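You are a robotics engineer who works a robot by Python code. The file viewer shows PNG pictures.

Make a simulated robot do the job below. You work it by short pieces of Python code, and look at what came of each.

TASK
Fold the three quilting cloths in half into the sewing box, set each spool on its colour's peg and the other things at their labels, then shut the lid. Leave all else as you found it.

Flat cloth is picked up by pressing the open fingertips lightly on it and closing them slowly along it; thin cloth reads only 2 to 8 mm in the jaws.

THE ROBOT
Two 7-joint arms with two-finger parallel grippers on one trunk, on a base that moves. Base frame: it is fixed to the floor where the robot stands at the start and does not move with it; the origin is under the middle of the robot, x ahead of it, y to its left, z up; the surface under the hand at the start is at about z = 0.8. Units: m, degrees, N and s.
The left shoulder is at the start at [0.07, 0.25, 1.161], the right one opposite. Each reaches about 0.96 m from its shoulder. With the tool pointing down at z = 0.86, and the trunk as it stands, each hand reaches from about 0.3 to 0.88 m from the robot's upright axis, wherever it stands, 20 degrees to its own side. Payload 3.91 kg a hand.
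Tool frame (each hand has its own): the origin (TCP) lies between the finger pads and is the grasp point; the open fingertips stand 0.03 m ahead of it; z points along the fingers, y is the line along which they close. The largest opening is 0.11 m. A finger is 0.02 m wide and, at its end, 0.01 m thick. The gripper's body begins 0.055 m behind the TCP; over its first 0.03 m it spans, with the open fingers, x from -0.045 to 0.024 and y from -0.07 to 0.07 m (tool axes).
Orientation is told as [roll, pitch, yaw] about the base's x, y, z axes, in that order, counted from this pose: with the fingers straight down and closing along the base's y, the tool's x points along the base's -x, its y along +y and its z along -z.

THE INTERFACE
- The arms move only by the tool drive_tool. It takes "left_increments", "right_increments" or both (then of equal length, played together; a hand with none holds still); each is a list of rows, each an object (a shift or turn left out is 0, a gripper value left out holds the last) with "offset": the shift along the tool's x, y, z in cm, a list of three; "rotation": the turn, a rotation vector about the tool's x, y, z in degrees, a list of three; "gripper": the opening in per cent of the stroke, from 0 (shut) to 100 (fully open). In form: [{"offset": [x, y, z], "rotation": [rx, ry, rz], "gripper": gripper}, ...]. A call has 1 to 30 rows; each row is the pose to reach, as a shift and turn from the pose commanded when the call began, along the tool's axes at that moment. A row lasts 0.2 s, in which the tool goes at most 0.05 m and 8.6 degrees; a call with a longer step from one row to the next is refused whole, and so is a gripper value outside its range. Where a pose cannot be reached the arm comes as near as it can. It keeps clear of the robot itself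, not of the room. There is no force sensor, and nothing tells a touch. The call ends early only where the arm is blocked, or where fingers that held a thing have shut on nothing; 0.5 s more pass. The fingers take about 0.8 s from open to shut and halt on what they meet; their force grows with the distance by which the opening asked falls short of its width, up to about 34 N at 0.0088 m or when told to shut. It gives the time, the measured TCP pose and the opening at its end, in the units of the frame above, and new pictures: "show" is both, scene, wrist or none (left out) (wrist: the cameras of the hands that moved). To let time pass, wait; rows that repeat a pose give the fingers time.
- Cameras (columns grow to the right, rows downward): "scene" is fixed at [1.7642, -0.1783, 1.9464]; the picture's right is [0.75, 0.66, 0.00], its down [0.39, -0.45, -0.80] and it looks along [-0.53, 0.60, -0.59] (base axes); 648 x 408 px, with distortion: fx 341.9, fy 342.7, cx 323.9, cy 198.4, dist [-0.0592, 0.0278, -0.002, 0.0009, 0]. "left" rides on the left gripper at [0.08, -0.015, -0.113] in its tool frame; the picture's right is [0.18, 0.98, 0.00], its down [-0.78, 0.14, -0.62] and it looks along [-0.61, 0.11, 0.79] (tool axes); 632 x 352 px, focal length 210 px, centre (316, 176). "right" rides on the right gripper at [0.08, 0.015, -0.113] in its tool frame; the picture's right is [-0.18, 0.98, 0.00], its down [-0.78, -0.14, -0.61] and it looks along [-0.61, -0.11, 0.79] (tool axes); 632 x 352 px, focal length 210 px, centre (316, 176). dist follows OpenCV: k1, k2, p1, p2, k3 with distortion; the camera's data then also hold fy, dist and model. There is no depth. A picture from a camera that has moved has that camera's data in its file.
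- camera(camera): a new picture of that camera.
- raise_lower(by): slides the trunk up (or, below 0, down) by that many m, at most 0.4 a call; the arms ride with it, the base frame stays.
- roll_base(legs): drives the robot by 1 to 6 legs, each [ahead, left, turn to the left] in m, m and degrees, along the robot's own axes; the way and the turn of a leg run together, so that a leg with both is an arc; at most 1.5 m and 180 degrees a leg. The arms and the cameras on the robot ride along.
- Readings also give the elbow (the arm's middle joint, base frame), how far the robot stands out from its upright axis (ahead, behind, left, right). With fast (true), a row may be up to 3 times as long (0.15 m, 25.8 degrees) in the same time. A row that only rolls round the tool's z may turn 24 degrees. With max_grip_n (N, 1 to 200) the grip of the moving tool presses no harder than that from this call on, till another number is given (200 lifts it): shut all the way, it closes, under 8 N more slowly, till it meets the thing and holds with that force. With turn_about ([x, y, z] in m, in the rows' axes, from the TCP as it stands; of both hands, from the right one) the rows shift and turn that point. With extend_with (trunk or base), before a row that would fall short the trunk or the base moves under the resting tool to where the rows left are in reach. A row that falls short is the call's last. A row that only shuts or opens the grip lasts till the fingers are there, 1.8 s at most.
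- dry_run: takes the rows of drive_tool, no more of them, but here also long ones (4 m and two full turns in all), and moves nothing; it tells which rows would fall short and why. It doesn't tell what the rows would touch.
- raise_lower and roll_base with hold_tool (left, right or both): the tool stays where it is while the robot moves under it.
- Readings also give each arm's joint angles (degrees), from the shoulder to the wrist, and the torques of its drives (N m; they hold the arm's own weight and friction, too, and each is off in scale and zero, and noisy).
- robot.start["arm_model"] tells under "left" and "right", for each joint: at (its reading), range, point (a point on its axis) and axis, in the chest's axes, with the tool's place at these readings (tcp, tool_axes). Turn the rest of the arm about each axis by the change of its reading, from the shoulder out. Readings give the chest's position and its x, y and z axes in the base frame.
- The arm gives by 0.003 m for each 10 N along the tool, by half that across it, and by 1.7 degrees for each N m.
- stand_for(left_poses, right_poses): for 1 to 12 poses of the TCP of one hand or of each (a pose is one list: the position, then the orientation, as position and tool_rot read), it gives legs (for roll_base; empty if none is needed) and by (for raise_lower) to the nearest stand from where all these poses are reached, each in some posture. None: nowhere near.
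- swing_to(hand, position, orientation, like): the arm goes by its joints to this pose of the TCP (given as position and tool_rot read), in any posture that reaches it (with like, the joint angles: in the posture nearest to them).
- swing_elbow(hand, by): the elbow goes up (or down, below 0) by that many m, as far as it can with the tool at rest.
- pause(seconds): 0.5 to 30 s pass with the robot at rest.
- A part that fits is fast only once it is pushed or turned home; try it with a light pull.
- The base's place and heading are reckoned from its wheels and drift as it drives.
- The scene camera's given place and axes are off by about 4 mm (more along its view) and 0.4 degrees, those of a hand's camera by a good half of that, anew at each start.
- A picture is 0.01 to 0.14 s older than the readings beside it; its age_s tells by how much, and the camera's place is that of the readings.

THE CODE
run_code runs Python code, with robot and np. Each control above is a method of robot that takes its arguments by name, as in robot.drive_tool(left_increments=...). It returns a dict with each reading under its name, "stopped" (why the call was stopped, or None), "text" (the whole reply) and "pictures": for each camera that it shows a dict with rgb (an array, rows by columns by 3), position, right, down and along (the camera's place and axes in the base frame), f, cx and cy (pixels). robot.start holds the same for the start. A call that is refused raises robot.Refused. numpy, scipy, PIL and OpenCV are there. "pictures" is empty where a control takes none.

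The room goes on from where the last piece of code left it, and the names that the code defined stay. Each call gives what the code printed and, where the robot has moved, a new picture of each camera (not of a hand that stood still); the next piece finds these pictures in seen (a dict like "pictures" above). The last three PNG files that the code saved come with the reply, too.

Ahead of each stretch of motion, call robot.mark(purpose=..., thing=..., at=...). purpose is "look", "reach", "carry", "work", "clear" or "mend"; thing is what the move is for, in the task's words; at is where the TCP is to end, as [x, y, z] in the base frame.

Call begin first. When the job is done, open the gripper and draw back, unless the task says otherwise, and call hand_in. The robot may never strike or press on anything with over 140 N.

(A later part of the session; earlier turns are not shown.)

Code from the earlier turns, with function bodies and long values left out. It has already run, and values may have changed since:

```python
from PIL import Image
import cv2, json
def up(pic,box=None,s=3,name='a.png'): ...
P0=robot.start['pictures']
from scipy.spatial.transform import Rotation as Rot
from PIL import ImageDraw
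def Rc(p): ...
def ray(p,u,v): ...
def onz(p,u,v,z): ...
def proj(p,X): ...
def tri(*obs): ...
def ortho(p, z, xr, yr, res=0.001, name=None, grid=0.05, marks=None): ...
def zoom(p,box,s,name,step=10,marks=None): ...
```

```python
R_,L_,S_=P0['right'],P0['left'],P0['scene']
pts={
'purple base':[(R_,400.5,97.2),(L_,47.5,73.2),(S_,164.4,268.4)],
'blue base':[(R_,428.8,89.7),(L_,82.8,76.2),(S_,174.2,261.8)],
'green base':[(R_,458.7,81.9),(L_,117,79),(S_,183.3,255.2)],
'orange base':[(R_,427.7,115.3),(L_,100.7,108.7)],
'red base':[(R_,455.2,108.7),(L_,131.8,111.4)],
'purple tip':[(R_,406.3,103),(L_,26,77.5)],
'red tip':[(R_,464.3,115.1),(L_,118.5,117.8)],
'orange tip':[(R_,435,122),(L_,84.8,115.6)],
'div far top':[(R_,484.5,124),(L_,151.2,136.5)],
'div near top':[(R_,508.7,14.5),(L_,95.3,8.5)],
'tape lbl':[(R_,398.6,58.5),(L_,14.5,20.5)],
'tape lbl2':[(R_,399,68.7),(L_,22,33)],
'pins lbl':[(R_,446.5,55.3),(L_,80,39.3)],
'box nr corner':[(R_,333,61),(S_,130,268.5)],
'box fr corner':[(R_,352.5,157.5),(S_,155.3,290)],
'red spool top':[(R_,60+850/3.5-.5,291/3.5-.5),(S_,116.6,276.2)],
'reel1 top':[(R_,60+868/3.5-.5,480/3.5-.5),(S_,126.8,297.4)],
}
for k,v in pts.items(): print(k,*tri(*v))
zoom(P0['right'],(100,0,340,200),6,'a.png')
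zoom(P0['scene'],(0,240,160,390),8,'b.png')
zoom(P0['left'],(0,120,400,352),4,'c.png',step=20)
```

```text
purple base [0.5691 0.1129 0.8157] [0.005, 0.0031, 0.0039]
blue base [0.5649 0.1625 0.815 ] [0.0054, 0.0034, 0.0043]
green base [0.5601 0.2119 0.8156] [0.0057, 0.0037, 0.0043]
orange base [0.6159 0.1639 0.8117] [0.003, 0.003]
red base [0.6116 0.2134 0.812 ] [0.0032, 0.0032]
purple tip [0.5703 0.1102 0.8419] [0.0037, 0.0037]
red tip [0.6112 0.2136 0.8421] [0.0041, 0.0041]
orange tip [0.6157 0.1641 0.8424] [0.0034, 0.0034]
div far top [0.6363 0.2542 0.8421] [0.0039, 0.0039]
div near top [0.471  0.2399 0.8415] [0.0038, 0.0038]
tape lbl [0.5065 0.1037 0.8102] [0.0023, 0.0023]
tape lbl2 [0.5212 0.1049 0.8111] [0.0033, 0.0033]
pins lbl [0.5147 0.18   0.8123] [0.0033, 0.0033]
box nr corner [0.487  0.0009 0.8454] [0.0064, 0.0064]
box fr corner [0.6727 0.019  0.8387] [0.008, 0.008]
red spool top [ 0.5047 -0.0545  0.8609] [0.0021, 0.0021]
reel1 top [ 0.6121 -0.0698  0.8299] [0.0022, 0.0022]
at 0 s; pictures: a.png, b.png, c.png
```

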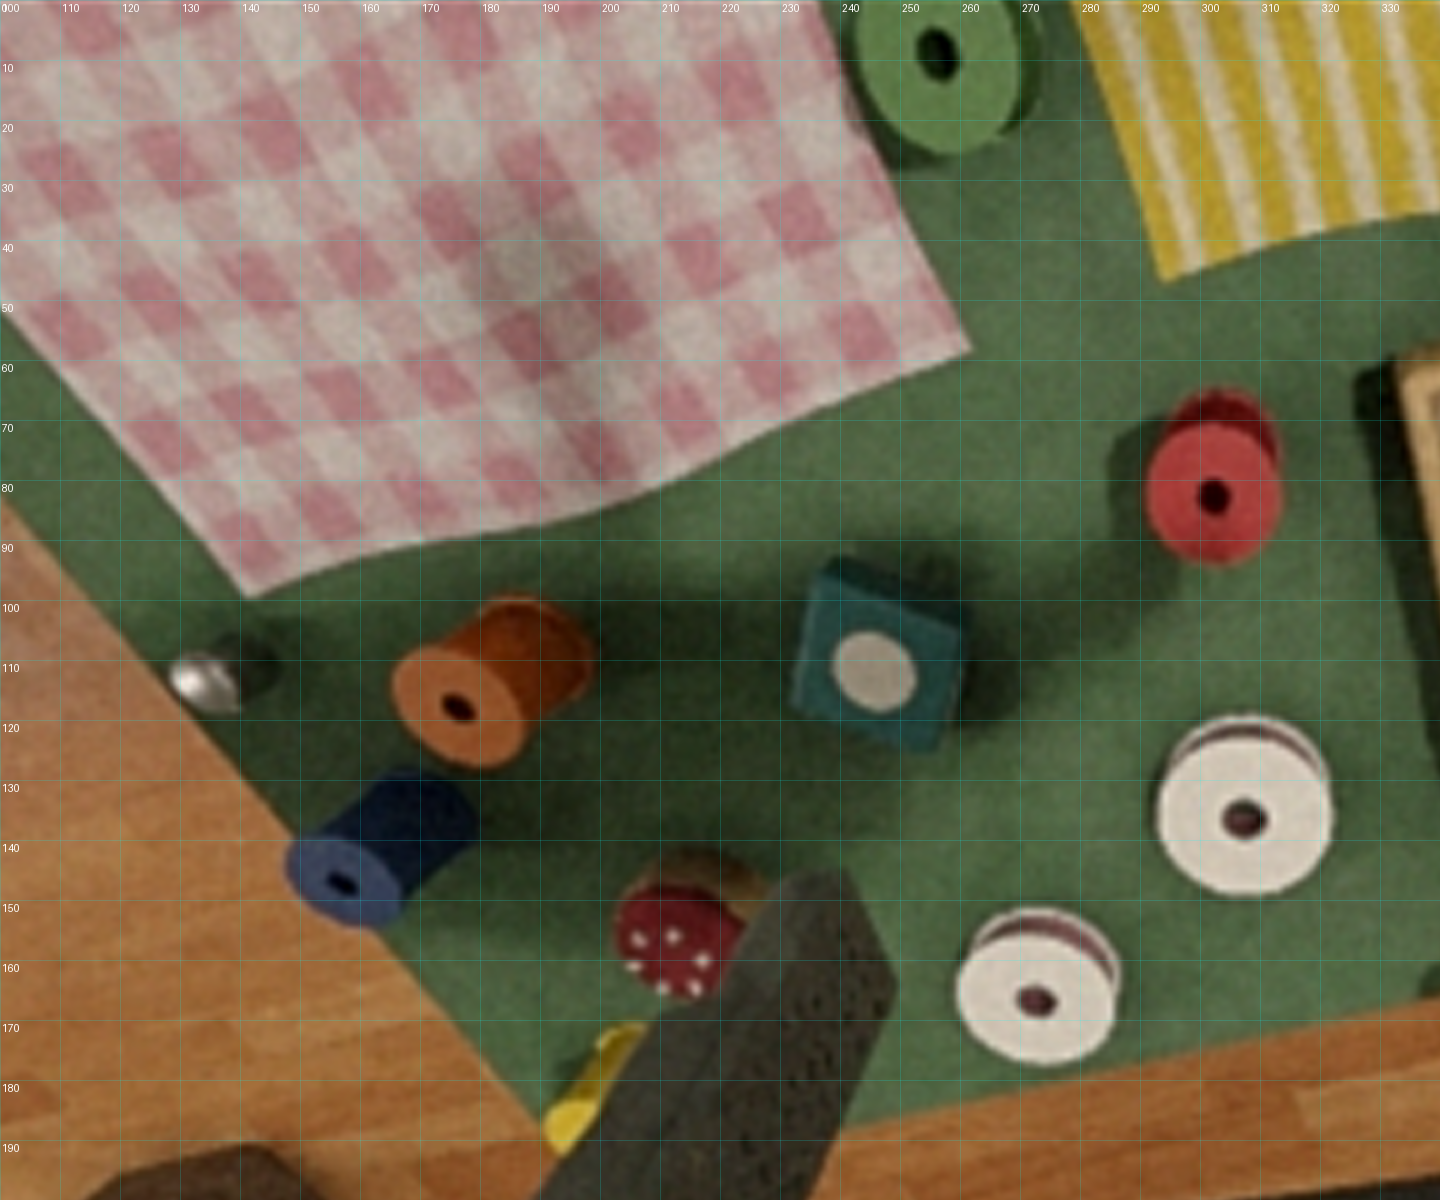

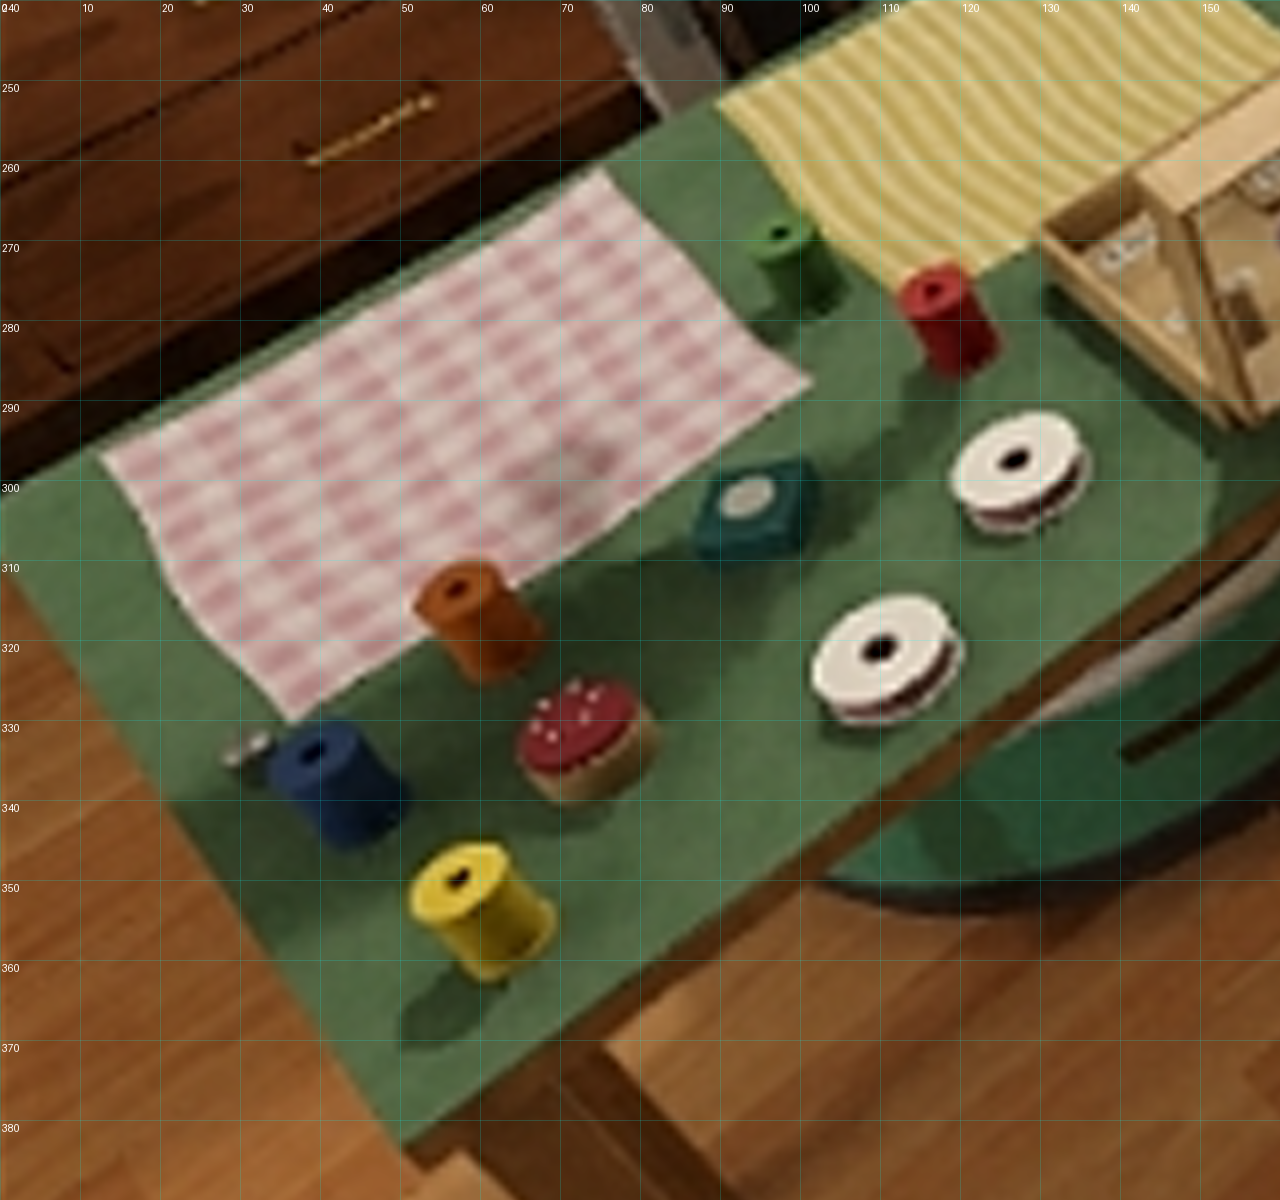

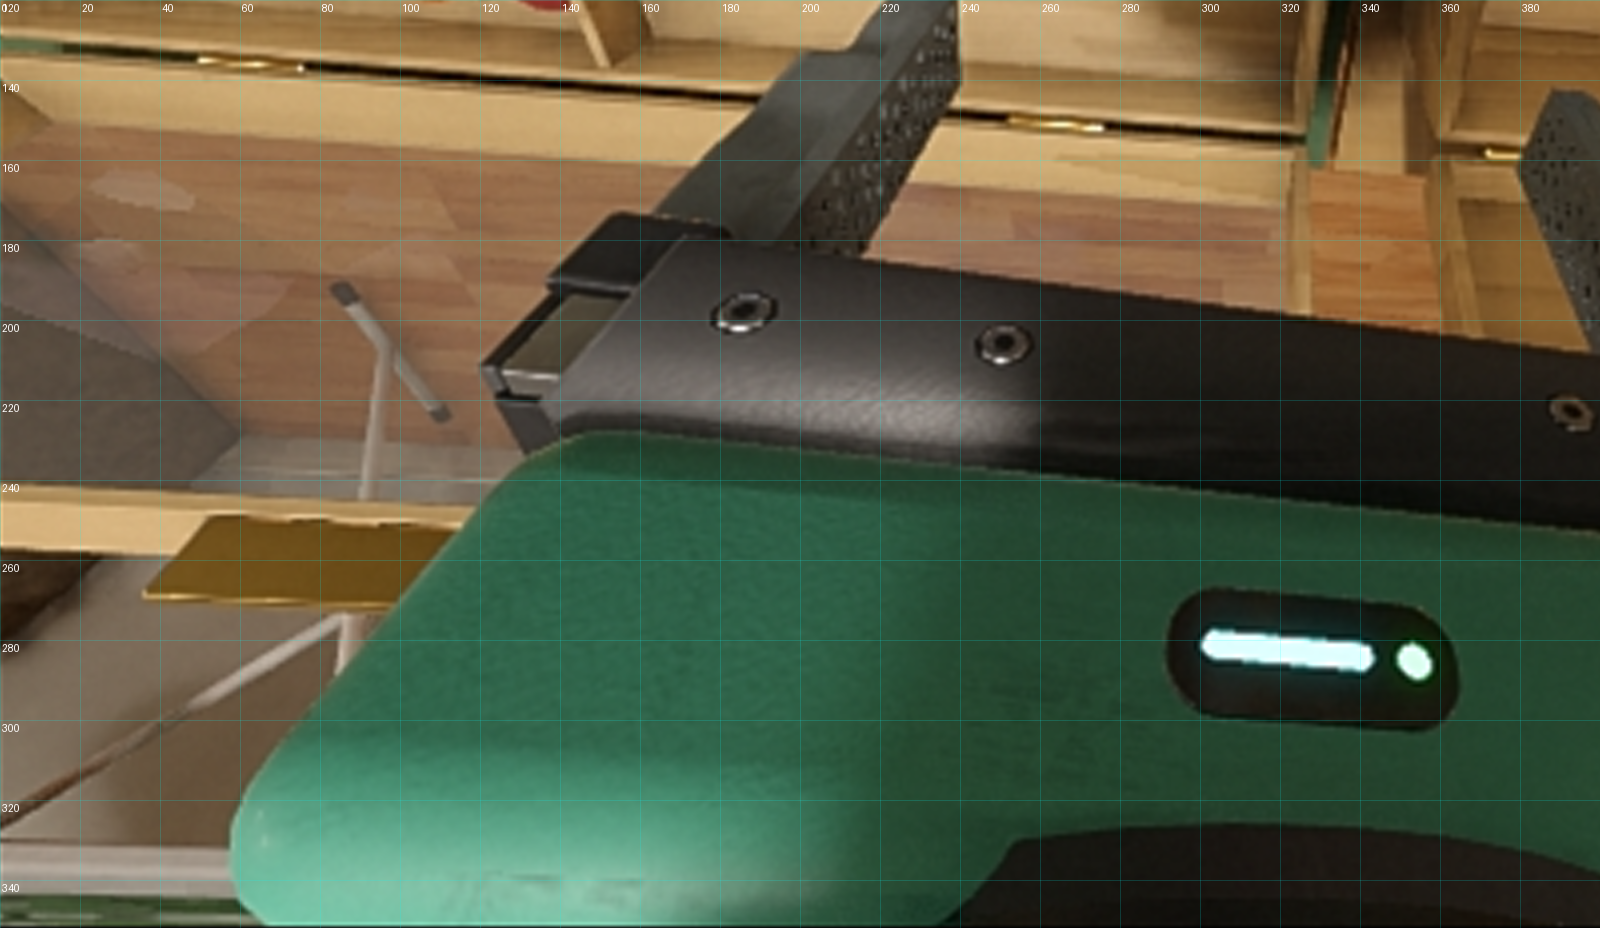

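```python
pts={
'pink c1':[(R_,261.8,58.2),(S_,101.8,287.6)],
'pink c2':[(R_,141.5,99.8),(S_,36.5,330.5)],
'green top':[(R_,256.3,9),(S_,97.4,269.1)],
'orange top':[(R_,176.4,117.9),(S_,57.1,313.6)],
'blue top':[(R_,157,147.3),(S_,39.2,334)],
'tape top':[(R_,245.8,111.8),(S_,93.3,302.3)],
'reel2 top':[(R_,272.8,166.8),(S_,110,321.1)],
'tab':[(L_,35.5,269),(S_,193.5,224.3)],
'tab root':[(L_,51,249),(S_,194.7,227.5)],
'box fl corner':[(L_,326.5,154),(S_,248,219.5)],
}
for k,v in pts.items(): print(k,*tri(*v))
zt=0.806
for k,uv in {'pink nr':(12.3,297),'pink nl':(75,261.2),'pink fl':(101.8,287.6),'pink fr':(36.5,330.5),'yel nr':(89.3,252.8),'yel nl':(138.3,225.3),'blue nr':(149,218.5),'blue nl':(189.2,197)}.items():
    print(k,onz(S_,*uv,zt))
print('yel fr',onz(R_,294,47,zt))
print('purple',onz(S_,163.8,233.6,0.86),'yellow',onz(S_,57.3,349.8,0.86))
for k,uv in {'nl':(344.5,28),'fl':(326.5,154)}.items(): print('box',k,onz(L_,*uv,0.842))
# lid's top corners: cut the scene rays with the planes of the box's ends
yaw=np.radians(5.3); ex=np.array([np.cos(yaw),np.sin(yaw),0]); ey=np.array([-np.sin(yaw),np.cos(yaw),0])
def onplane(p,u,v,X0,n):
    o,d=ray(p,u,v); return o+d*((np.array(X0)-o)@n)/(d@n)
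for uv in [(141.5,261),(147,266),(155.3,290),(157,291.5)]: print(uv,onplane(S_,*uv,[0.67,0.019,0.84],ey))
for uv in [(248,193),(253,196.5),(252,223)]: print(uv,onplane(S_,*uv,[0.62,0.545,0.84],ey))
ortho(S_,0.0,(-1.5,1.0),(-1,2),0.003,'a.png',grid=0.25)
up(S_,None,2.5,'b.png')
```

```text
pink c1 [ 0.4667 -0.1172  0.8142] [0.0011, 0.0011]
pink c2 [ 0.4907 -0.3625  0.8103] [0.0014, 0.0014]
green top [ 0.4072 -0.0932  0.8642] [0.0009, 0.0009]
orange top [ 0.5207 -0.282   0.8592] [0.0006, 0.0006]
blue top [ 0.5669 -0.3528  0.8581] [0.0008, 0.0008]
tape top [ 0.5406 -0.1701  0.8342] [0.0006, 0.0006]
reel2 top [ 0.671  -0.1609  0.8278] [0.0017, 0.0017]
tab [0.6749 0.2551 1.0451] [0.002, 0.002]
tab root [0.6709 0.2559 1.0253] [0.0038, 0.0038]
box fl corner [0.6121 0.5501 0.847 ] [0.0052, 0.0052]
pink nr [ 0.2303 -0.3872  0.806 ]
pink nl [ 0.2061 -0.1397  0.806 ]
pink fl [ 0.4579 -0.1157  0.806 ]
pink fr [ 0.4843 -0.3644  0.806 ]
yel nr [ 0.1985 -0.0742  0.806 ]
yel nl [0.1798 0.1746 0.806 ]
blue nr [0.1689 0.2382 0.806 ]
blue nl [0.1583 0.4849 0.806 ]
yel fr [ 0.4616 -0.0634  0.806 ]
purple [0.4066 0.213  0.86  ] yellow [ 0.6834 -0.3289  0.86  ]
box nl [0.4335 0.53   0.842 ]
box fl [0.6128 0.5459 0.842 ]
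(141.5, 261) [0.6968 0.0215 1.03  ]
(147, 266) [0.7309 0.0247 1.0257]
(155.3, 290) [0.7004 0.0218 0.8674]
(157, 291.5) [0.7119 0.0229 0.8669]
(248, 193) [0.6607 0.5488 1.0367]
(253, 196.5) [0.692  0.5517 1.0304]
(252, 223) [0.654  0.5482 0.8528]
at 0 s; pictures: a.png, b.png
```

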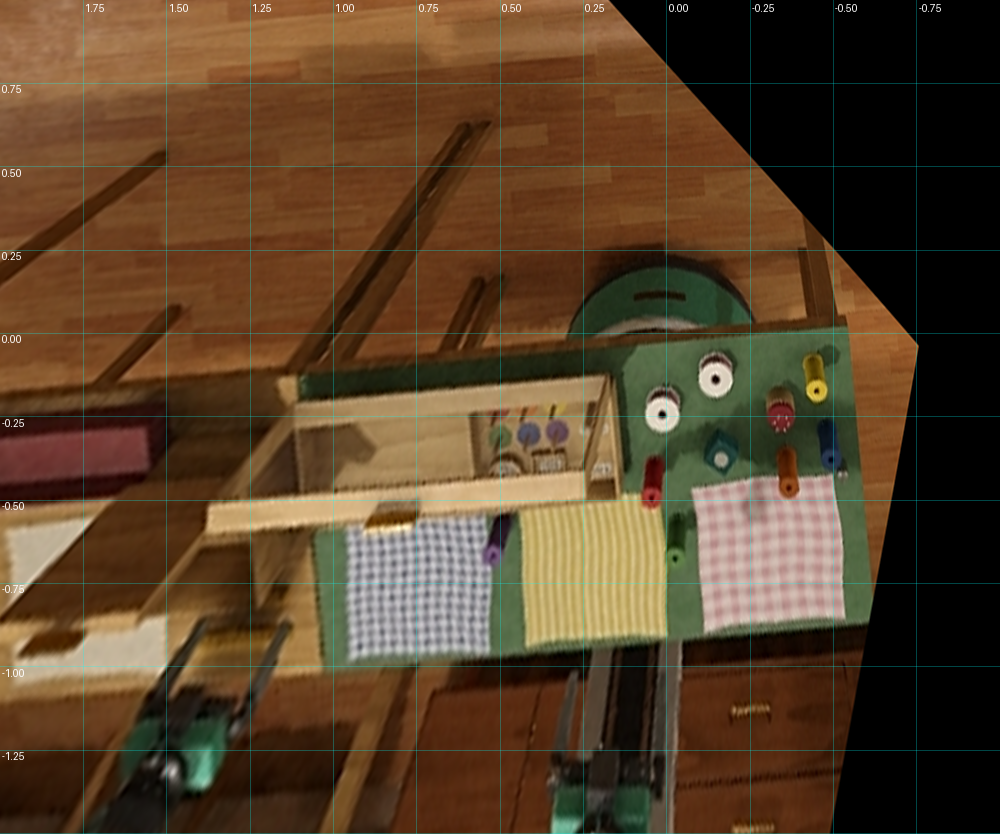

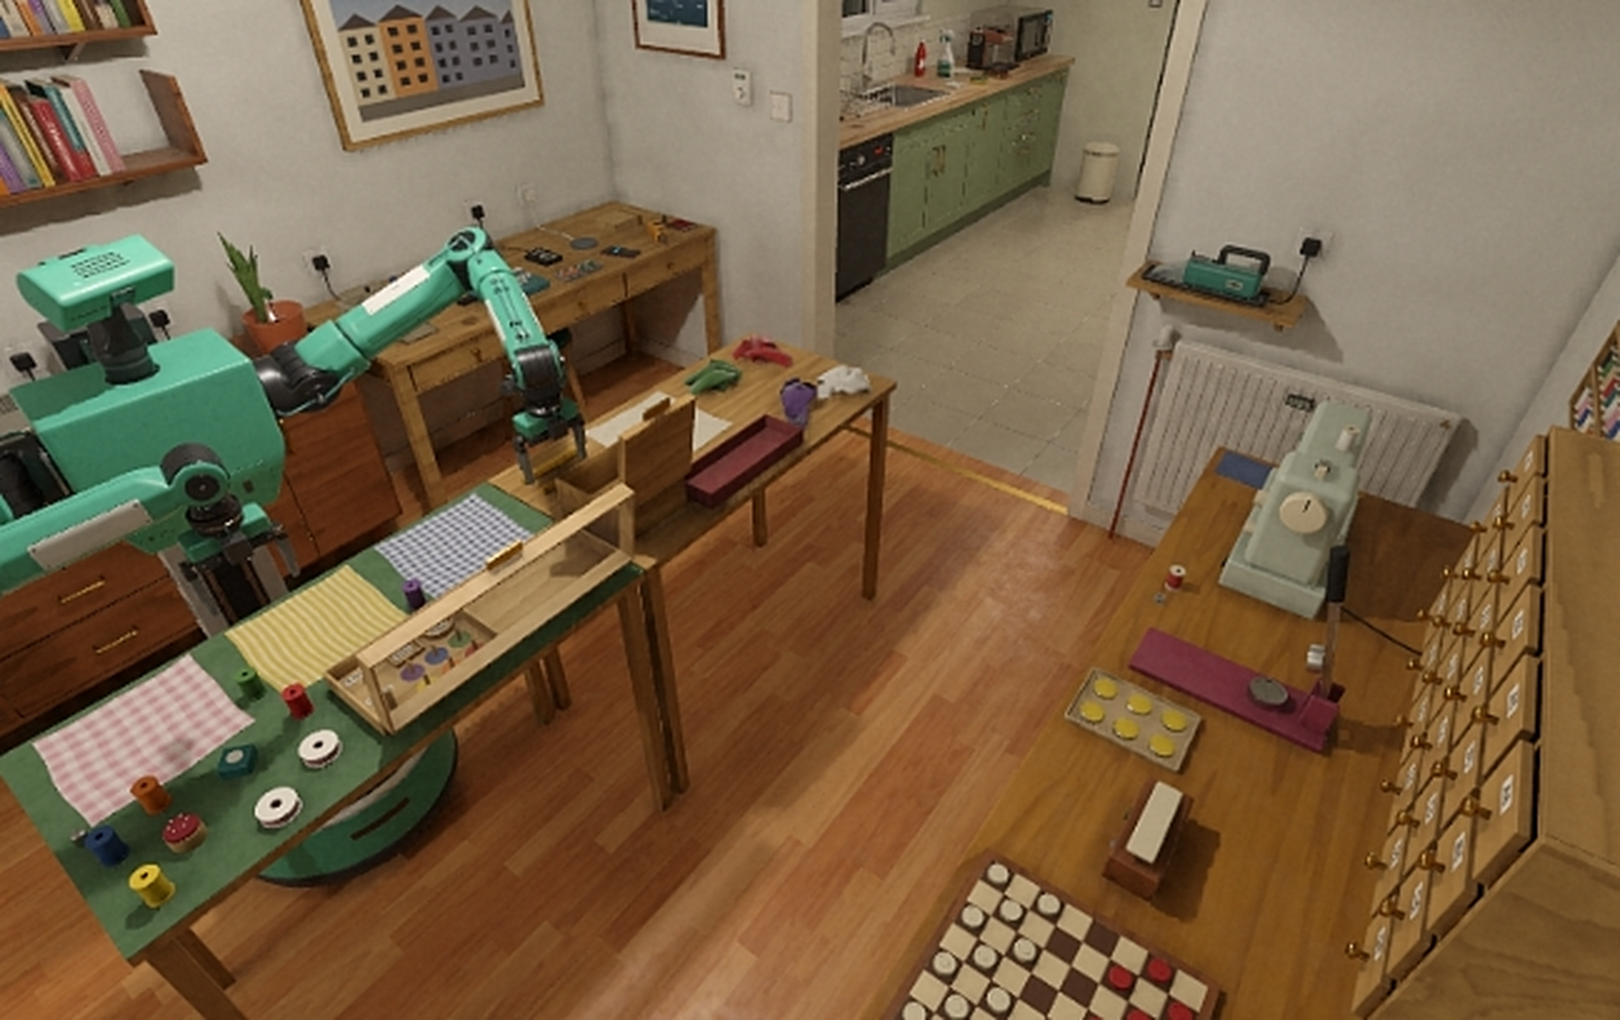

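```python
R0=np.diag([-1.,1,-1])
def rpy2R(r): return Rot.from_euler('xyz',r,degrees=True).as_matrix()@R0
def R2rpy(R): return Rot.from_matrix(R@R0.T).as_euler('xyz',degrees=True)
def Rz(a): return Rot.from_euler('z',a,degrees=True).as_matrix()
def Ry(a): return Rot.from_euler('y',a,degrees=True).as_matrix()
def Rx(a): return Rot.from_euler('x',a,degrees=True).as_matrix()
def ori(yaw,tilt=0,tyaw=5.3):
    # yaw of the hand; tilt>0: the fingers point away from the robot (along the table's x)
    return Rz(tyaw)@Ry(-tilt)@Rz(-tyaw)@Rz(yaw)@R0
print(ori(95.3,30)[:,2])
def pose(p,R): return [float(v) for v in p]+[float(v) for v in R2rpy(R)]
C={'pink':np.array([0.345,-0.252,0.836]),'yel':np.array([0.316,0.058,0.836]),'blue':np.array([0.29,0.368,0.836])}
bx=np.array([0.535,0.392,0.84])
def both(c,t=0): return pose(c+0.095*ey,ori(5.3-90,t)),pose(c-0.095*ey,ori(95.3,t))
boxp=[both(bx+0.04*ex+[0,0,0.16],30),both(bx-0.06*ex,30)]
for names in (['blue'],['yel'],['pink'],['blue','yel'],['yel','pink'],['blue','yel','pink']):
  for wb in (0,1):
    ps=[both(C[n]) for n in names]+[both(C[n]+[0,0,0.17]) for n in names]+(boxp if wb else [])
    r=robot.stand_for(left_poses=[p[0] for p in ps],right_poses=[p[1] for p in ps])
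    print(names,wb,r['text'][:300])
```

```text
[ 0.4979  0.0462 -0.866 ]
['blue'] 0 legs: []
by: 0.0
['blue'] 1 legs: [[0.0, 0.0, 15.0]]
by: 0.0
['yel'] 0 legs: [[-0.075, 0.0, 0.0]]
by: 0.0
['yel'] 1 legs: [[0.0, 0.075, 0.0]]
by: 0.0
['pink'] 0 legs: []
by: 0.0
['pink'] 1 legs: [[0.0, 0.075, 0.0]]
by: 0.0
['blue', 'yel'] 0 legs: [[-0.075, 0.0, 0.0]]
by: 0.0
['blue', 'yel'] 1 legs: [[0.0, 0.075, 0.0], [0.0, 0.0, 15.0]]
by: 0.2
['yel', 'pink'] 0 legs: [[0.0, 0.075, 0.0]]
by: 0.0
['yel', 'pink'] 1 legs: [[0.0, 0.075, 0.0]]
by: 0.0
['blue', 'yel', 'pink'] 0 legs: [[-0.075, 0.075, 0.0]]
by: 0.0
['blue', 'yel', 'pink'] 1 legs: [[-0.075, 0.075, 0.0]]
by: 0.0
at 0 s; pictures: scene
```

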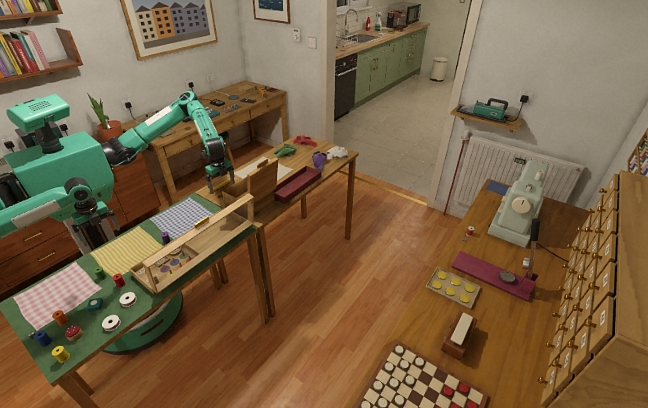

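```python
AM=robot.start['arm_model']
def rodr(a,t):
    K=np.array([[0,-a[2],a[1]],[a[2],0,-a[0]],[-a[1],a[0],0]]); return np.eye(3)+np.sin(t)*K+(1-np.cos(t))*K@K
def fk(h,q):
    m=AM[h]; R=np.eye(3); t=np.zeros(3); P=[];A=[]
    for i in range(7):
        a=np.array(m['axis'][i]);a=a/np.linalg.norm(a); p=np.array(m['point'][i])
        P.append(R@p+t);A.append(R@a)
        Ri=rodr(a,np.radians(q[i]-m['at'][i])); t=R@(p-Ri@p)+t; R=R@Ri
    return R@np.array(m['tcp'])+t,R@np.array(m['tool_axes']).T,np.array(P),np.array(A)
def ik(h,p,R,q0,it=60,center=0.15):
    q=np.array(q0,float); rg=np.array(AM[h]['range']); mid=rg.mean(1); hw=(rg[:,1]-rg[:,0])/2
    for k in range(it):
        t,Rt,P,A=fk(h,q); e=np.r_[p-t,0.3*Rot.from_matrix(R@Rt.T).as_rotvec()]
        J=np.vstack([np.cross(A,t-P).T,0.3*A.T]); Ji=J.T@np.linalg.inv(J@J.T+1e-4*np.eye(6))
        n=(q-mid)/hw
        dq=Ji@e+(np.eye(7)-Ji@J)@(-center*n**5)*(k<it-6)
        dq*=min(1,0.3/max(1e-9,abs(dq).max())); q=np.clip(q+np.degrees(dq),rg[:,0],rg[:,1])
    return q,np.linalg.norm(e),np.minimum(q-rg[:,0],rg[:,1]-q).min()
def tochest(p,R,st):
    Q=Rz(-st[2]); return Q@(np.array(p)-np.array([st[0],st[1],st[3]])),Q@R
q0={'left':AM['left']['at'],'right':AM['right']['at']}
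seq=[('blue',C['blue'],0),('blueup',C['blue']+[0,0,0.17],0),('box',bx+0.04*ex+[0,0,0.12],30),('box2',bx-0.06*ex,30),('yel',C['yel'],0),('yelup',C['yel']+[0,0,0.17],0),('pink',C['pink'],0),('pinkup',C['pink']+[0,0,0.17],0)]
for st in [(-0.075,0.075,0,1.161),(-0.1,0.1,5,1.161),(-0.1,0.12,5,1.25),(-0.12,0.35,5,1.2)]:
    print(st)
    for h,sg in (('left',1),('right',-1)):
        q=q0[h]
        for n,c,t in seq:
            p,R=tochest(c+sg*0.095*ey,ori(5.3-90*sg,t),st); q,e,mg=ik(h,p,R,q,80)
            print('  ',h,n,np.round(q),'err %.3f margin %.0f'%(e,mg),'elbow',np.round(fk(h,q)[2][3],2))
```

```text
(-0.075, 0.075, 0, 1.161)
   left blue [-43. 114.   6. 132.  76. -49. -27.] err 0.000 margin 12 elbow [0.19 0.61 0.11]
   left blueup [ -2. 111.  -2. 136. 102. -72. -40.] err 0.000 margin 8 elbow [0.09 0.62 0.14]
   left box [-48. 129.  24. 104.  80. -36. -31.] err 0.000 margin 18 elbow [0.27 0.55 0.16]
   left box2 [-55. 127.  14. 117.  40. -32.   6.] err 0.000 margin 11 elbow [0.28 0.57 0.13]
   left yel [-66. 147.  50. 129.  79. -53.  21.] err 0.132 margin 0 elbow [0.38 0.45 0.13]
   left yelup [-61. 147.  67. 130. 105. -68.   9.] err 0.032 margin 0 elbow [0.37 0.45 0.16]
   left pink [-66. 147.  66. 113.  87. -57.  38.] err 0.463 margin 0 elbow [0.38 0.45 0.14]
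   left pinkup [-66. 147.  79. 109. 105. -70.  27.] err 0.392 margin 0 elbow [0.38 0.45 0.14]
   right blue [  85.  -12. -106.   93.  -96.   75. -170.] err 0.000 margin 2 elbow [ 0.45 -0.15 -0.04]
   right blueup [  99.  -10.  -92.   96.  -81.   85. -170.] err 0.000 margin 2 elbow [ 0.45 -0.16  0.06]
   right box [ 103.  -18. -116.   61.  -95.   62. -172.] err 0.101 margin 0 elbow [ 0.43 -0.11  0.08]
   right box2 [  93.  -16. -118.   77. -114.   64. -170.] err 0.000 margin 2 elbow [ 0.45 -0.12  0.01]
   right yel [ 102.   28. -128.  126. -101.   58. -172.] err 0.030 margin 0 elbow [ 0.42 -0.42  0.06]
   right yelup [  93.   38.  -87.  130.  -85.   93. -172.] err 0.059 margin 0 elbow [ 0.39 -0.48  0.02]
   right pink [  92.   79. -115.  120. -102.   70. -172.] err 0.318 margin 0 elbow [ 0.16 -0.64 -0.  ]
   right pinkup [  95.   83.  -90.  123.  -87.   94. -172.] err 0.328 margin 0 elbow [ 0.14 -0.65  0.01]
(-0.1, 0.1, 5, 1.161)
   left blue [-55. 130.  19. 127.  83. -43. -23.] err 0.000 margin 11 elbow [0.29 0.55 0.14]
   left blueup [-30. 121.  25. 131. 106. -67. -37.] err 0.000 margin 13 elbow [0.19 0.59 0.18]
   left box [-58. 139.  35.  96.  85. -37. -33.] err 0.000 margin 8 elbow [0.34 0.5  0.15]
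   left box2 [-63. 137.  24. 111.  47. -32.   5.] err 0.000 margin 3 elbow [0.34 0.51 0.12]
   left yel [-66. 147.  55. 122.  84. -55.  15.] err 0.196 margin 0 elbow [0.38 0.45 0.13]
   left yelup [-66. 147.  74. 122. 104. -72.   6.] err 0.096 margin 0 elbow [0.38 0.45 0.14]
   left pink [-66. 147.  68. 111.  87. -58.  36.] err 0.531 margin 0 elbow [0.38 0.45 0.14]
   left pinkup [-66. 147.  80. 106. 104. -69.  25.] err 0.464 margin 0 elbow [0.38 0.45 0.14]
   right blue [  87.   -3. -107.   97.  -96.   73. -169.] err 0.000 margin 3 elbow [ 0.46 -0.21 -0.03]
   right blueup [  99.   -1.  -93.  101.  -82.   85. -170.] err 0.000 margin 2 elbow [ 0.46 -0.23  0.06]
   right box [ 104.   -9. -119.   66.  -94.   60. -172.] err 0.092 margin 0 elbow [ 0.45 -0.17  0.09]
   right box2 [  95.   -8. -121.   82. -113.   62. -168.] err 0.000 margin 4 elbow [ 0.46 -0.18  0.03]
   right yel [ 105.   37. -132.  127. -101.   57. -172.] err 0.048 margin 0 elbow [ 0.39 -0.48  0.07]
   right yelup [  91.   48.  -85.  131.  -86.   94. -172.] err 0.080 margin 0 elbow [ 0.35 -0.54  0.01]
   right pink [  74.   87.  -96.  117. -101.   71. -172.] err 0.349 margin 0 elbow [ 0.1  -0.65 -0.01]
   right pinkup [  84.   90.  -78.  120.  -87.   95. -172.] err 0.357 margin 0 elbow [ 0.08 -0.65  0.  ]
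(-0.1, 0.12, 5, 1.25)
   left blue [-66. 142.  17. 121.  69. -31.  -6.] err 0.035 margin 0 elbow [0.37 0.49 0.12]
   left blueup [-45. 127.  24. 132.  93. -53. -28.] err 0.000 margin 12 elbow [0.25 0.56 0.17]
   left box [-66. 144.  32.  94.  72. -30. -18.] err 0.005 margin 0 elbow [0.37 0.47 0.12]
   left box2 [-66. 147.  19. 105.  26. -29.  32.] err 0.090 margin 0 elbow [0.38 0.46 0.12]
   left yel [-66. 147.  49. 120.  72. -49.  25.] err 0.292 margin 0 elbow [0.38 0.45 0.13]
   left yelup [-66. 147.  65. 122.  94. -63.  12.] err 0.162 margin 0 elbow [0.38 0.45 0.13]
   left pink [-66. 147.  63. 112.  75. -54.  46.] err 0.605 margin 0 elbow [0.38 0.45 0.13]
   left pinkup [-66. 147.  74. 108.  96. -62.  32.] err 0.515 margin 0 elbow [0.38 0.45 0.14]
   right blue [  80.   -2. -115.   94. -103.   67. -169.] err 0.000 margin 3 elbow [ 0.46 -0.22 -0.08]
   right blueup [  93.    1. -101.  104.  -89.   78. -168.] err 0.000 margin 4 elbow [ 0.47 -0.24  0.02]
   right box [  99.  -10. -127.   67.  -98.   52. -172.] err 0.063 margin 0 elbow [ 0.45 -0.17  0.05]
   right box2 [  86.   -8. -126.   78. -122.   58. -164.] err 0.000 margin 8 elbow [ 0.46 -0.18 -0.03]
   right yel [ 101.   30. -145.  121. -111.   43. -172.] err 0.016 margin 0 elbow [ 0.41 -0.44  0.05]
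   right yelup [ 101.   49. -113.  132.  -94.   74. -172.] err 0.087 margin 0 elbow [ 0.34 -0.54  0.05]
   right pink [  92.   81. -129.  109. -103.   55. -172.] err 0.350 margin 0 elbow [ 0.14 -0.64 -0.01]
   right pinkup [  89.   91.  -98.  118.  -94.   82. -172.] err 0.374 margin 0 elbow [ 0.08 -0.65 -0.  ]
(-0.12, 0.35, 5, 1.2)
   left blue [-66. 147.  46. 123.  77. -49.  14.] err 0.167 margin 0 elbow [0.38 0.45 0.13]
   left blueup [-66. 147.  65. 127.  99. -67.   2.] err 0.038 margin 0 elbow [0.38 0.45 0.13]
   left box [-66. 147.  55.  95.  70. -52.  -4.] err 0.167 margin 0 elbow [0.38 0.45 0.13]
   left box2 [-66. 147.  45. 110.  47. -52.  25.] err 0.218 margin 0 elbow [0.38 0.45 0.13]
   left yel [-66. 147.  64. 114.  82. -55.  36.] err 0.489 margin 0 elbow [0.38 0.45 0.13]
   left yelup [-66. 147.  76. 110. 101. -66.  24.] err 0.406 margin 0 elbow [0.38 0.45 0.14]
   left pink [-66. 147.  71. 106.  80. -57.  58.] err 0.823 margin 0 elbow [0.38 0.45 0.14]
   left pinkup [-66. 147.  79. 100.  98. -63.  43.] err 0.759 margin 0 elbow [0.38 0.45 0.14]
   right blue [  95.   28. -127.  122. -105.   59. -172.] err 0.011 margin 0 elbow [ 0.43 -0.43  0.02]
   right blueup [  96.   38.  -97.  129.  -88.   84. -172.] err 0.042 margin 0 elbow [ 0.39 -0.48  0.03]
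   right box [ 118.   12. -144.   93.  -98.   36. -172.] err 0.063 margin 0 elbow [ 0.42 -0.32  0.17]
   right box2 [ 100.   21. -135.  106. -131.   51. -162.] err 0.000 margin 10 elbow [ 0.44 -0.38  0.05]
   right yel [ 108.   76. -141.  120. -104.   59. -172.] err 0.275 margin 0 elbow [ 0.18 -0.64  0.02]
   right yelup [ 101.   86. -102.  126.  -90.   89. -172.] err 0.302 margin 0 elbow [ 0.12 -0.65  0.  ]
   right pink [  77.   89. -104.   79.  -85.   63. -172.] err 0.572 margin 0 elbow [ 0.09 -0.65 -0.01]
   right pinkup [  83.   95.  -85.   85.  -89.   89. -172.] err 0.566 margin 0 elbow [ 0.05 -0.65  0.  ]
at 0 s; pictures: none, as the robot has not moved
```

```python
rng=np.random.default_rng(0)
def sols(h,p,R,n=40):
    rg=np.array(AM[h]['range']); out=[]
    for i in range(n):
        q,e,mg=ik(h,p,R,rng.uniform(rg[:,0],rg[:,1]),70)
        if e<1e-3 and not any(np.abs(q-o[0]).max()<35 for o in out): out.append((q,mg))
    return out
st=(-0.11,0.08,3,1.161)
for h,sg in (('left',1),('right',-1)):
  for yw in (5.3-90*sg,5.3+90*sg):
    p,R=tochest(C['yel']+sg*0.095*ey,ori(yw,0),st)
    for q1,mg in sols(h,p,R):
        res=[]
        for n,c,t in seq:
            p2,R2=tochest(c+sg*0.095*ey,ori(yw,t),st); q,e,m=ik(h,p2,R2,q1,60); res.append('%s:%s'%(n,'%.0f'%m if e<1e-3 else 'X'))
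        print(h,round(yw),np.round(q1),np.round(fk(h,q1)[2][3],2),' '.join(res))
```

```text
left -85 [  89.   25. -112.  119. -102.   71. -172.] [ 0.44  0.4  -0.01] blue:X blueup:X box:X box2:X yel:1 yelup:X pink:X pinkup:X
left -85 [ 71.  28. -93. 119.  70. -88.   3.] [ 0.41  0.42 -0.11] blue:18 blueup:14 box:46 box2:35 yel:25 yelup:22 pink:5 pinkup:6
left 95 [  83.   27. -105.  119. -105.   77.    7.] [ 0.43  0.41 -0.05] blue:18 blueup:14 box:49 box2:34 yel:25 yelup:22 pink:5 pinkup:5
right 95 [ 74.  41. -96. 123.  71. -83.  -9.] [ 0.37 -0.5  -0.09] blue:18 blueup:18 box:12 box2:16 yel:21 yelup:17 pink:28 pinkup:20
right 95 [  62.   41.  -82.  123. -113.   92.  168.] [ 0.35 -0.5  -0.14] blue:X blueup:2 box:12 box2:4 yel:5 yelup:1 pink:28 pinkup:19
right -85 [  82.   40. -105.  123. -106.   77.   -7.] [ 0.38 -0.5  -0.05] blue:17 blueup:17 box:11 box2:15 yel:21 yelup:17 pink:28 pinkup:20
right -85 [ 63.  41. -83. 123.  67. -92. 168.] [ 0.35 -0.5  -0.14] blue:1 blueup:X box:9 box2:8 yel:7 yelup:1 pink:28 pinkup:19
at 0 s; pictures: none, as the robot has not moved
```

```python
QL=np.array([71,28,-93,119,70,-88,3.]); QR=np.array([82,40,-105,123,-106,77,-7.])
def score(st,verbose=False):
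    ms=[]
    for h,sg,q1 in (('left',1,QL),('right',-1,QR)):
        for n,c,t in seq:
            p2,R2=tochest(c+sg*0.095*ey,ori(-84.7,t),st); q,e,m=ik(h,p2,R2,q1,25); ms.append(m if e<1e-3 else -e*500)
            if verbose: print(h,n,np.round(q),round(m))
    return min(ms)
res=[]
for x in (-0.08,-0.12,-0.16):
  for y in (0.04,0.08,0.12):
    for hd in (-5,0,5):
      for z in (1.161,1.24):
        res.append((round(score((x,y,hd,z))),x,y,hd,z))
res.sort(reverse=True); print(res[:15])
```

```text
[(9, -0.08, 0.04, 5, 1.161), (8, -0.08, 0.08, 0, 1.24), (8, -0.08, 0.08, 0, 1.161), (8, -0.08, 0.04, 5, 1.24), (7, -0.12, 0.04, 5, 1.161), (6, -0.12, 0.08, 0, 1.161), (5, -0.12, 0.12, -5, 1.161), (5, -0.12, 0.08, 0, 1.24), (5, -0.12, 0.04, 5, 1.24), (4, -0.12, 0.12, -5, 1.24), (3, -0.08, 0.12, 0, 1.161), (3, -0.08, 0.12, -5, 1.24), (3, -0.08, 0.12, -5, 1.161), (3, -0.08, 0.08, 5, 1.24), (3, -0.08, 0.08, 5, 1.161)]
at 0 s; pictures: none, as the robot has not moved
```

```python
st=(-0.09,0.08,0,1.161); print(score(st,True))
for h,sg,q1 in (('left',1,QL),('right',-1,QR)):
    p2,R2=tochest(C['blue']+sg*0.095*ey+[0,0,0.2],ori(-84.7,0),st); q,e,m=ik(h,p2,R2,q1,40); print(h,q,e,m)
    for s in np.linspace(0,1,11):
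        t,R,P,A=fk(h,np.array(q0[h])*(1-s)+q*s); print('  ',np.round(t+[st[0],st[1],st[3]],3),np.round(R[:,2],2),np.round(P[3]+[st[0],st[1],st[3]],2))
```

```text
left blue [ 65.  83. -89. 130.  72. -74. -34.] 14
left blueup [ 85.  86. -79. 135.  95. -95. -36.] 9
left box [ 80.  65. -83. 101.  65. -67. -44.] 43
left box2 [ 67.  73. -88. 115.  48. -57. -29.] 29
left yel [ 74.  32. -97. 124.  70. -85.   9.] 20
left yelup [ 96.  32. -91. 128.  96. -89.  11.] 16
left pink [ 74. -14. -95.  79.  75. -86.  10.] 9
left pinkup [ 95. -14. -90.  83.  96. -89.  12.] 9
right blue [  80.  -10. -102.   92. -100.   80.    8.] 13
right blueup [101.  -9. -94.  95. -79.  83.   7.] 14
right box [  91.  -15.  -99.   58. -112.   72.  -17.] 8
right box2 [  82.  -12. -106.   75. -125.   73.    2.] 11
right yel [  80.   37. -103.  124. -107.   79.   -6.] 20
right yelup [102.  38. -97. 128. -82.  85.  -7.] 16
right pink [  77.   79.  -98.  117. -102.   73.  -55.] 27
right pinkup [ 97.  81. -93. 120. -87.  94. -56.] 21
8.342996877224978
left [ 88.7935  85.4658 -76.6745 133.8877  98.6056 -98.8473 -35.6207] 3.4668409273942515e-16 10.112320922433952
   [0.407 0.585 1.046] [ 0.01 -0.   -1.  ] [0.06 0.69 1.31]
   [0.377 0.601 1.051] [ 0. -0. -1.] [0.02 0.7  1.31]
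   [0.35  0.607 1.049] [-0.   -0.02 -1.  ] [-0.    0.71  1.29]
   [0.328 0.604 1.043] [-0.01 -0.04 -1.  ] [-0.03  0.71  1.27]
   [0.312 0.593 1.035] [-0.01 -0.07 -1.  ] [-0.04  0.72  1.25]
   [0.301 0.576 1.028] [-0.02 -0.1  -1.  ] [-0.04  0.72  1.22]
   [0.294 0.554 1.023] [-0.03 -0.11 -0.99] [-0.04  0.73  1.2 ]
   [0.29  0.53  1.021] [-0.03 -0.11 -0.99] [-0.03  0.73  1.18]
   [0.288 0.505 1.023] [-0.03 -0.09 -1.  ] [-0.01  0.73  1.17]
   [0.285 0.482 1.028] [-0.02 -0.06 -1.  ] [0.01 0.73 1.16]
   [0.281 0.463 1.036] [-0. -0. -1.] [0.03 0.73 1.17]
right [107.0793  -8.9406 -95.0833  94.2534 -73.3482  81.342    5.8399] 2.705261058651301e-16 14.059425058262757
   [0.406 0.04  1.096] [ 0.01  0.01 -1.  ] [ 0.34 -0.32  1.24]
   [0.4   0.066 1.092] [ 0.    0.01 -1.  ] [ 0.35 -0.3   1.24]
   [0.393 0.092 1.088] [ 0.    0.01 -1.  ] [ 0.35 -0.28  1.25]
   [0.385 0.117 1.084] [-0.    0.01 -1.  ] [ 0.36 -0.25  1.25]
   [0.376 0.142 1.079] [-0.    0.01 -1.  ] [ 0.36 -0.23  1.26]
   [0.366 0.165 1.073] [-0.    0.01 -1.  ] [ 0.36 -0.21  1.26]
   [0.354 0.189 1.067] [-0.01  0.01 -1.  ] [ 0.36 -0.18  1.26]
   [0.342 0.211 1.06 ] [-0.01  0.01 -1.  ] [ 0.36 -0.16  1.27]
   [0.328 0.233 1.053] [-0.    0.01 -1.  ] [ 0.36 -0.14  1.27]
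   [0.314 0.254 1.045] [-0.  0. -1.] [ 0.36 -0.11  1.27]
   [0.299 0.273 1.036] [-0.  0. -1.] [ 0.35 -0.09  1.28]
at 0 s; pictures: none, as the robot has not moved
```

```python
CMD={}; LAST={}; PICS=[]
def sync(r,hands=('left','right')):
    LAST.update(r)
    for h in hands: CMD[h]=(np.array(r[h+'_position'],float),rpy2R(r[h+'_tool_rot']))
def meas(h): return np.array(LAST[h+'_position'],float),rpy2R(LAST[h+'_tool_rot'])
def brief(r,hands=('left','right')):
    print('t',r.get('clock'),'stopped',r['stopped'])
    for h in hands:
        p,R=np.array(r[h+'_position']),rpy2R(r[h+'_tool_rot'])
        print(' ',h,p,r[h+'_tool_rot'],'w',r[h+'_gripper_width'],'err mm',np.round((p-CMD[h][0])*1000,1),'q',np.round(r[h+'_joint angles']))
def slerp(Ra,Rb,s): return Rot.from_rotvec(s*Rot.from_matrix(Rb@Ra.T).as_rotvec()).as_matrix()@Ra
def ang(Ra,Rb): return np.degrees(np.linalg.norm(Rot.from_matrix(Rb@Ra.T).as_rotvec()))
def torows(h,path):
    p0,Ra=CMD[h]; rows=[]
    for p,R,g in path:
        row={'offset':[float(v) for v in Ra.T@(np.array(p)-p0)*100],'rotation':[float(v) for v in Rot.from_matrix(Ra.T@R).as_rotvec(degrees=True)]}
        if g is not None: row['gripper']=float(np.clip(g,0,100))
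        rows.append(row)
    return rows
def run(paths,dry=False,show='none',**kw):
    args={h+'_increments':torows(h,p) for h,p in paths.items()}
    if dry:
        r=robot.dry_run(**args); print(r['text'][:900]); return r
    r=robot.drive_tool(show=show,**args,**kw); LAST.update(r)
    for h,p in paths.items(): CMD[h]=(np.array(p[-1][0],float),p[-1][1])
    brief(r,tuple(paths))
    if r['stopped']: print(r['text'])
    return r
def line(a,b,n,g=None,ease=True):
    out=[]
    for i in range(1,n+1):
        s=i/n
        if ease: s=0.5*s+0.5*(3*s*s-2*s**3)
        gg=g if not isinstance(g,tuple) else g[0]+(g[1]-g[0])*i/n
        out.append((np.array(a[0])*(1-s)+np.array(b[0])*s,slerp(a[1],b[1],s),gg))
    return out
def nrows(a,b,v=0.036,w=6.5): return max(2,int(np.ceil(max(np.linalg.norm(np.array(a[0])-np.array(b[0]))/v,ang(a[1],b[1])/w))))
def snap(h,tag=''):
    r=robot.camera(camera=h); p=dict(r['pictures'][h]); p['tag']=tag; p['hand']=h
    if h!='scene': p['tp']=np.array(r[h+'_position']) if h+'_position' in r else meas(h)[0]; p['tR']=rpy2R(r[h+'_tool_rot']) if h+'_tool_rot' in r else meas(h)[1]
    PICS.append(p); return p
sync(robot.start)
cb=C['blue'].copy(); RC=ori(-84.7)
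robot.mark(purpose='reach',thing='blue quilting cloth',at=[float(v) for v in cb])
r=robot.roll_base(legs=[[-0.09,0.08,0]]); sync(r); print(r['text'])
```

```text
clock: 1.9
left_position: [0.4159, 0.5863, 1.0413]
left_tool_rot: [-0.2, 0.0, 0.0]
left_gripper_width: 0.11
left_joint angles: [-22.5, 114.7, 15.6, 104.0, 110.5, -76.4, 19.8]
left_joint torques: [18.89, 13.36, 11.82, -2.04, -0.05, -0.1, -0.01]
left_elbow: [0.0641, 0.6909, 1.313]
right_position: [0.4132, 0.0416, 1.0917]
right_tool_rot: [0.2, 0.0, -0.3]
right_gripper_width: 0.11
right_joint angles: [101.3, 25.0, -84.5, 106.6, -77.3, 96.5, -97.0]
right_joint torques: [21.45, -0.97, 5.7, -0.43, 0.12, 0.22, -0.01]
right_elbow: [0.342, -0.322, 1.2357]
trunk travel left (down, up): [-0.596, 0.344]
robot x, y, heading: [-0.0896, 0.084, -0.2]
stands out: [0.56, 0.29, 0.69, 0.47]
chest position: [-0.0857, 0.0809, 1.161]
chest axes: [[1.0, -0.0019, -0.0039], [0.0019, 1.0, -0.001], [0.0039, 0.0009, 1.0]]
at 2 s; pictures: scene, right, left
```

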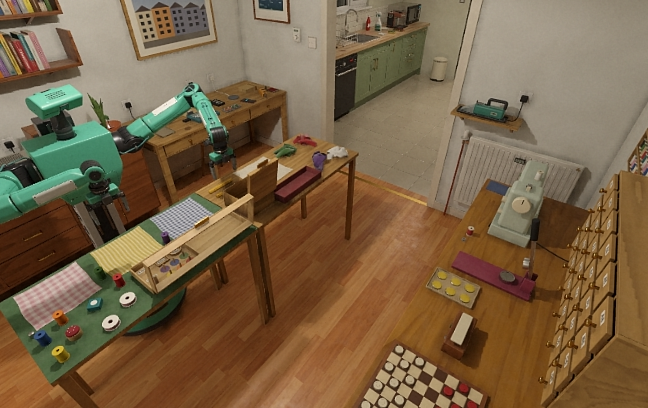

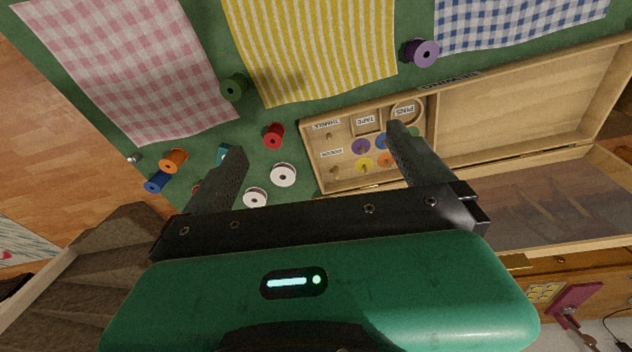

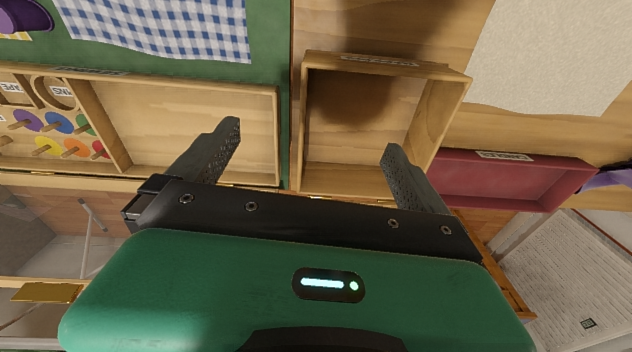

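```python
R1=snap('right','stand'); L1=snap('left','stand'); S1=snap('scene','stand')
print(R1.keys())
ortho(R1,0.806,(0.2,0.75),(-0.45,0.75),0.0008,'a.png')
ortho(L1,0.806,(0.2,0.75),(-0.15,1.05),0.0008,'b.png')
im=Image.fromarray(L1['rgb'][::-1,::-1].copy()).resize((1580,880),Image.LANCZOS); im.save('c.png')
```

```text
dict_keys(['position', 'right', 'down', 'along', 'f', 'cx', 'cy', 'age_s', 'rgb', 'tag', 'hand', 'tp', 'tR'])
at 2 s; pictures: a.png, b.png, c.png
```

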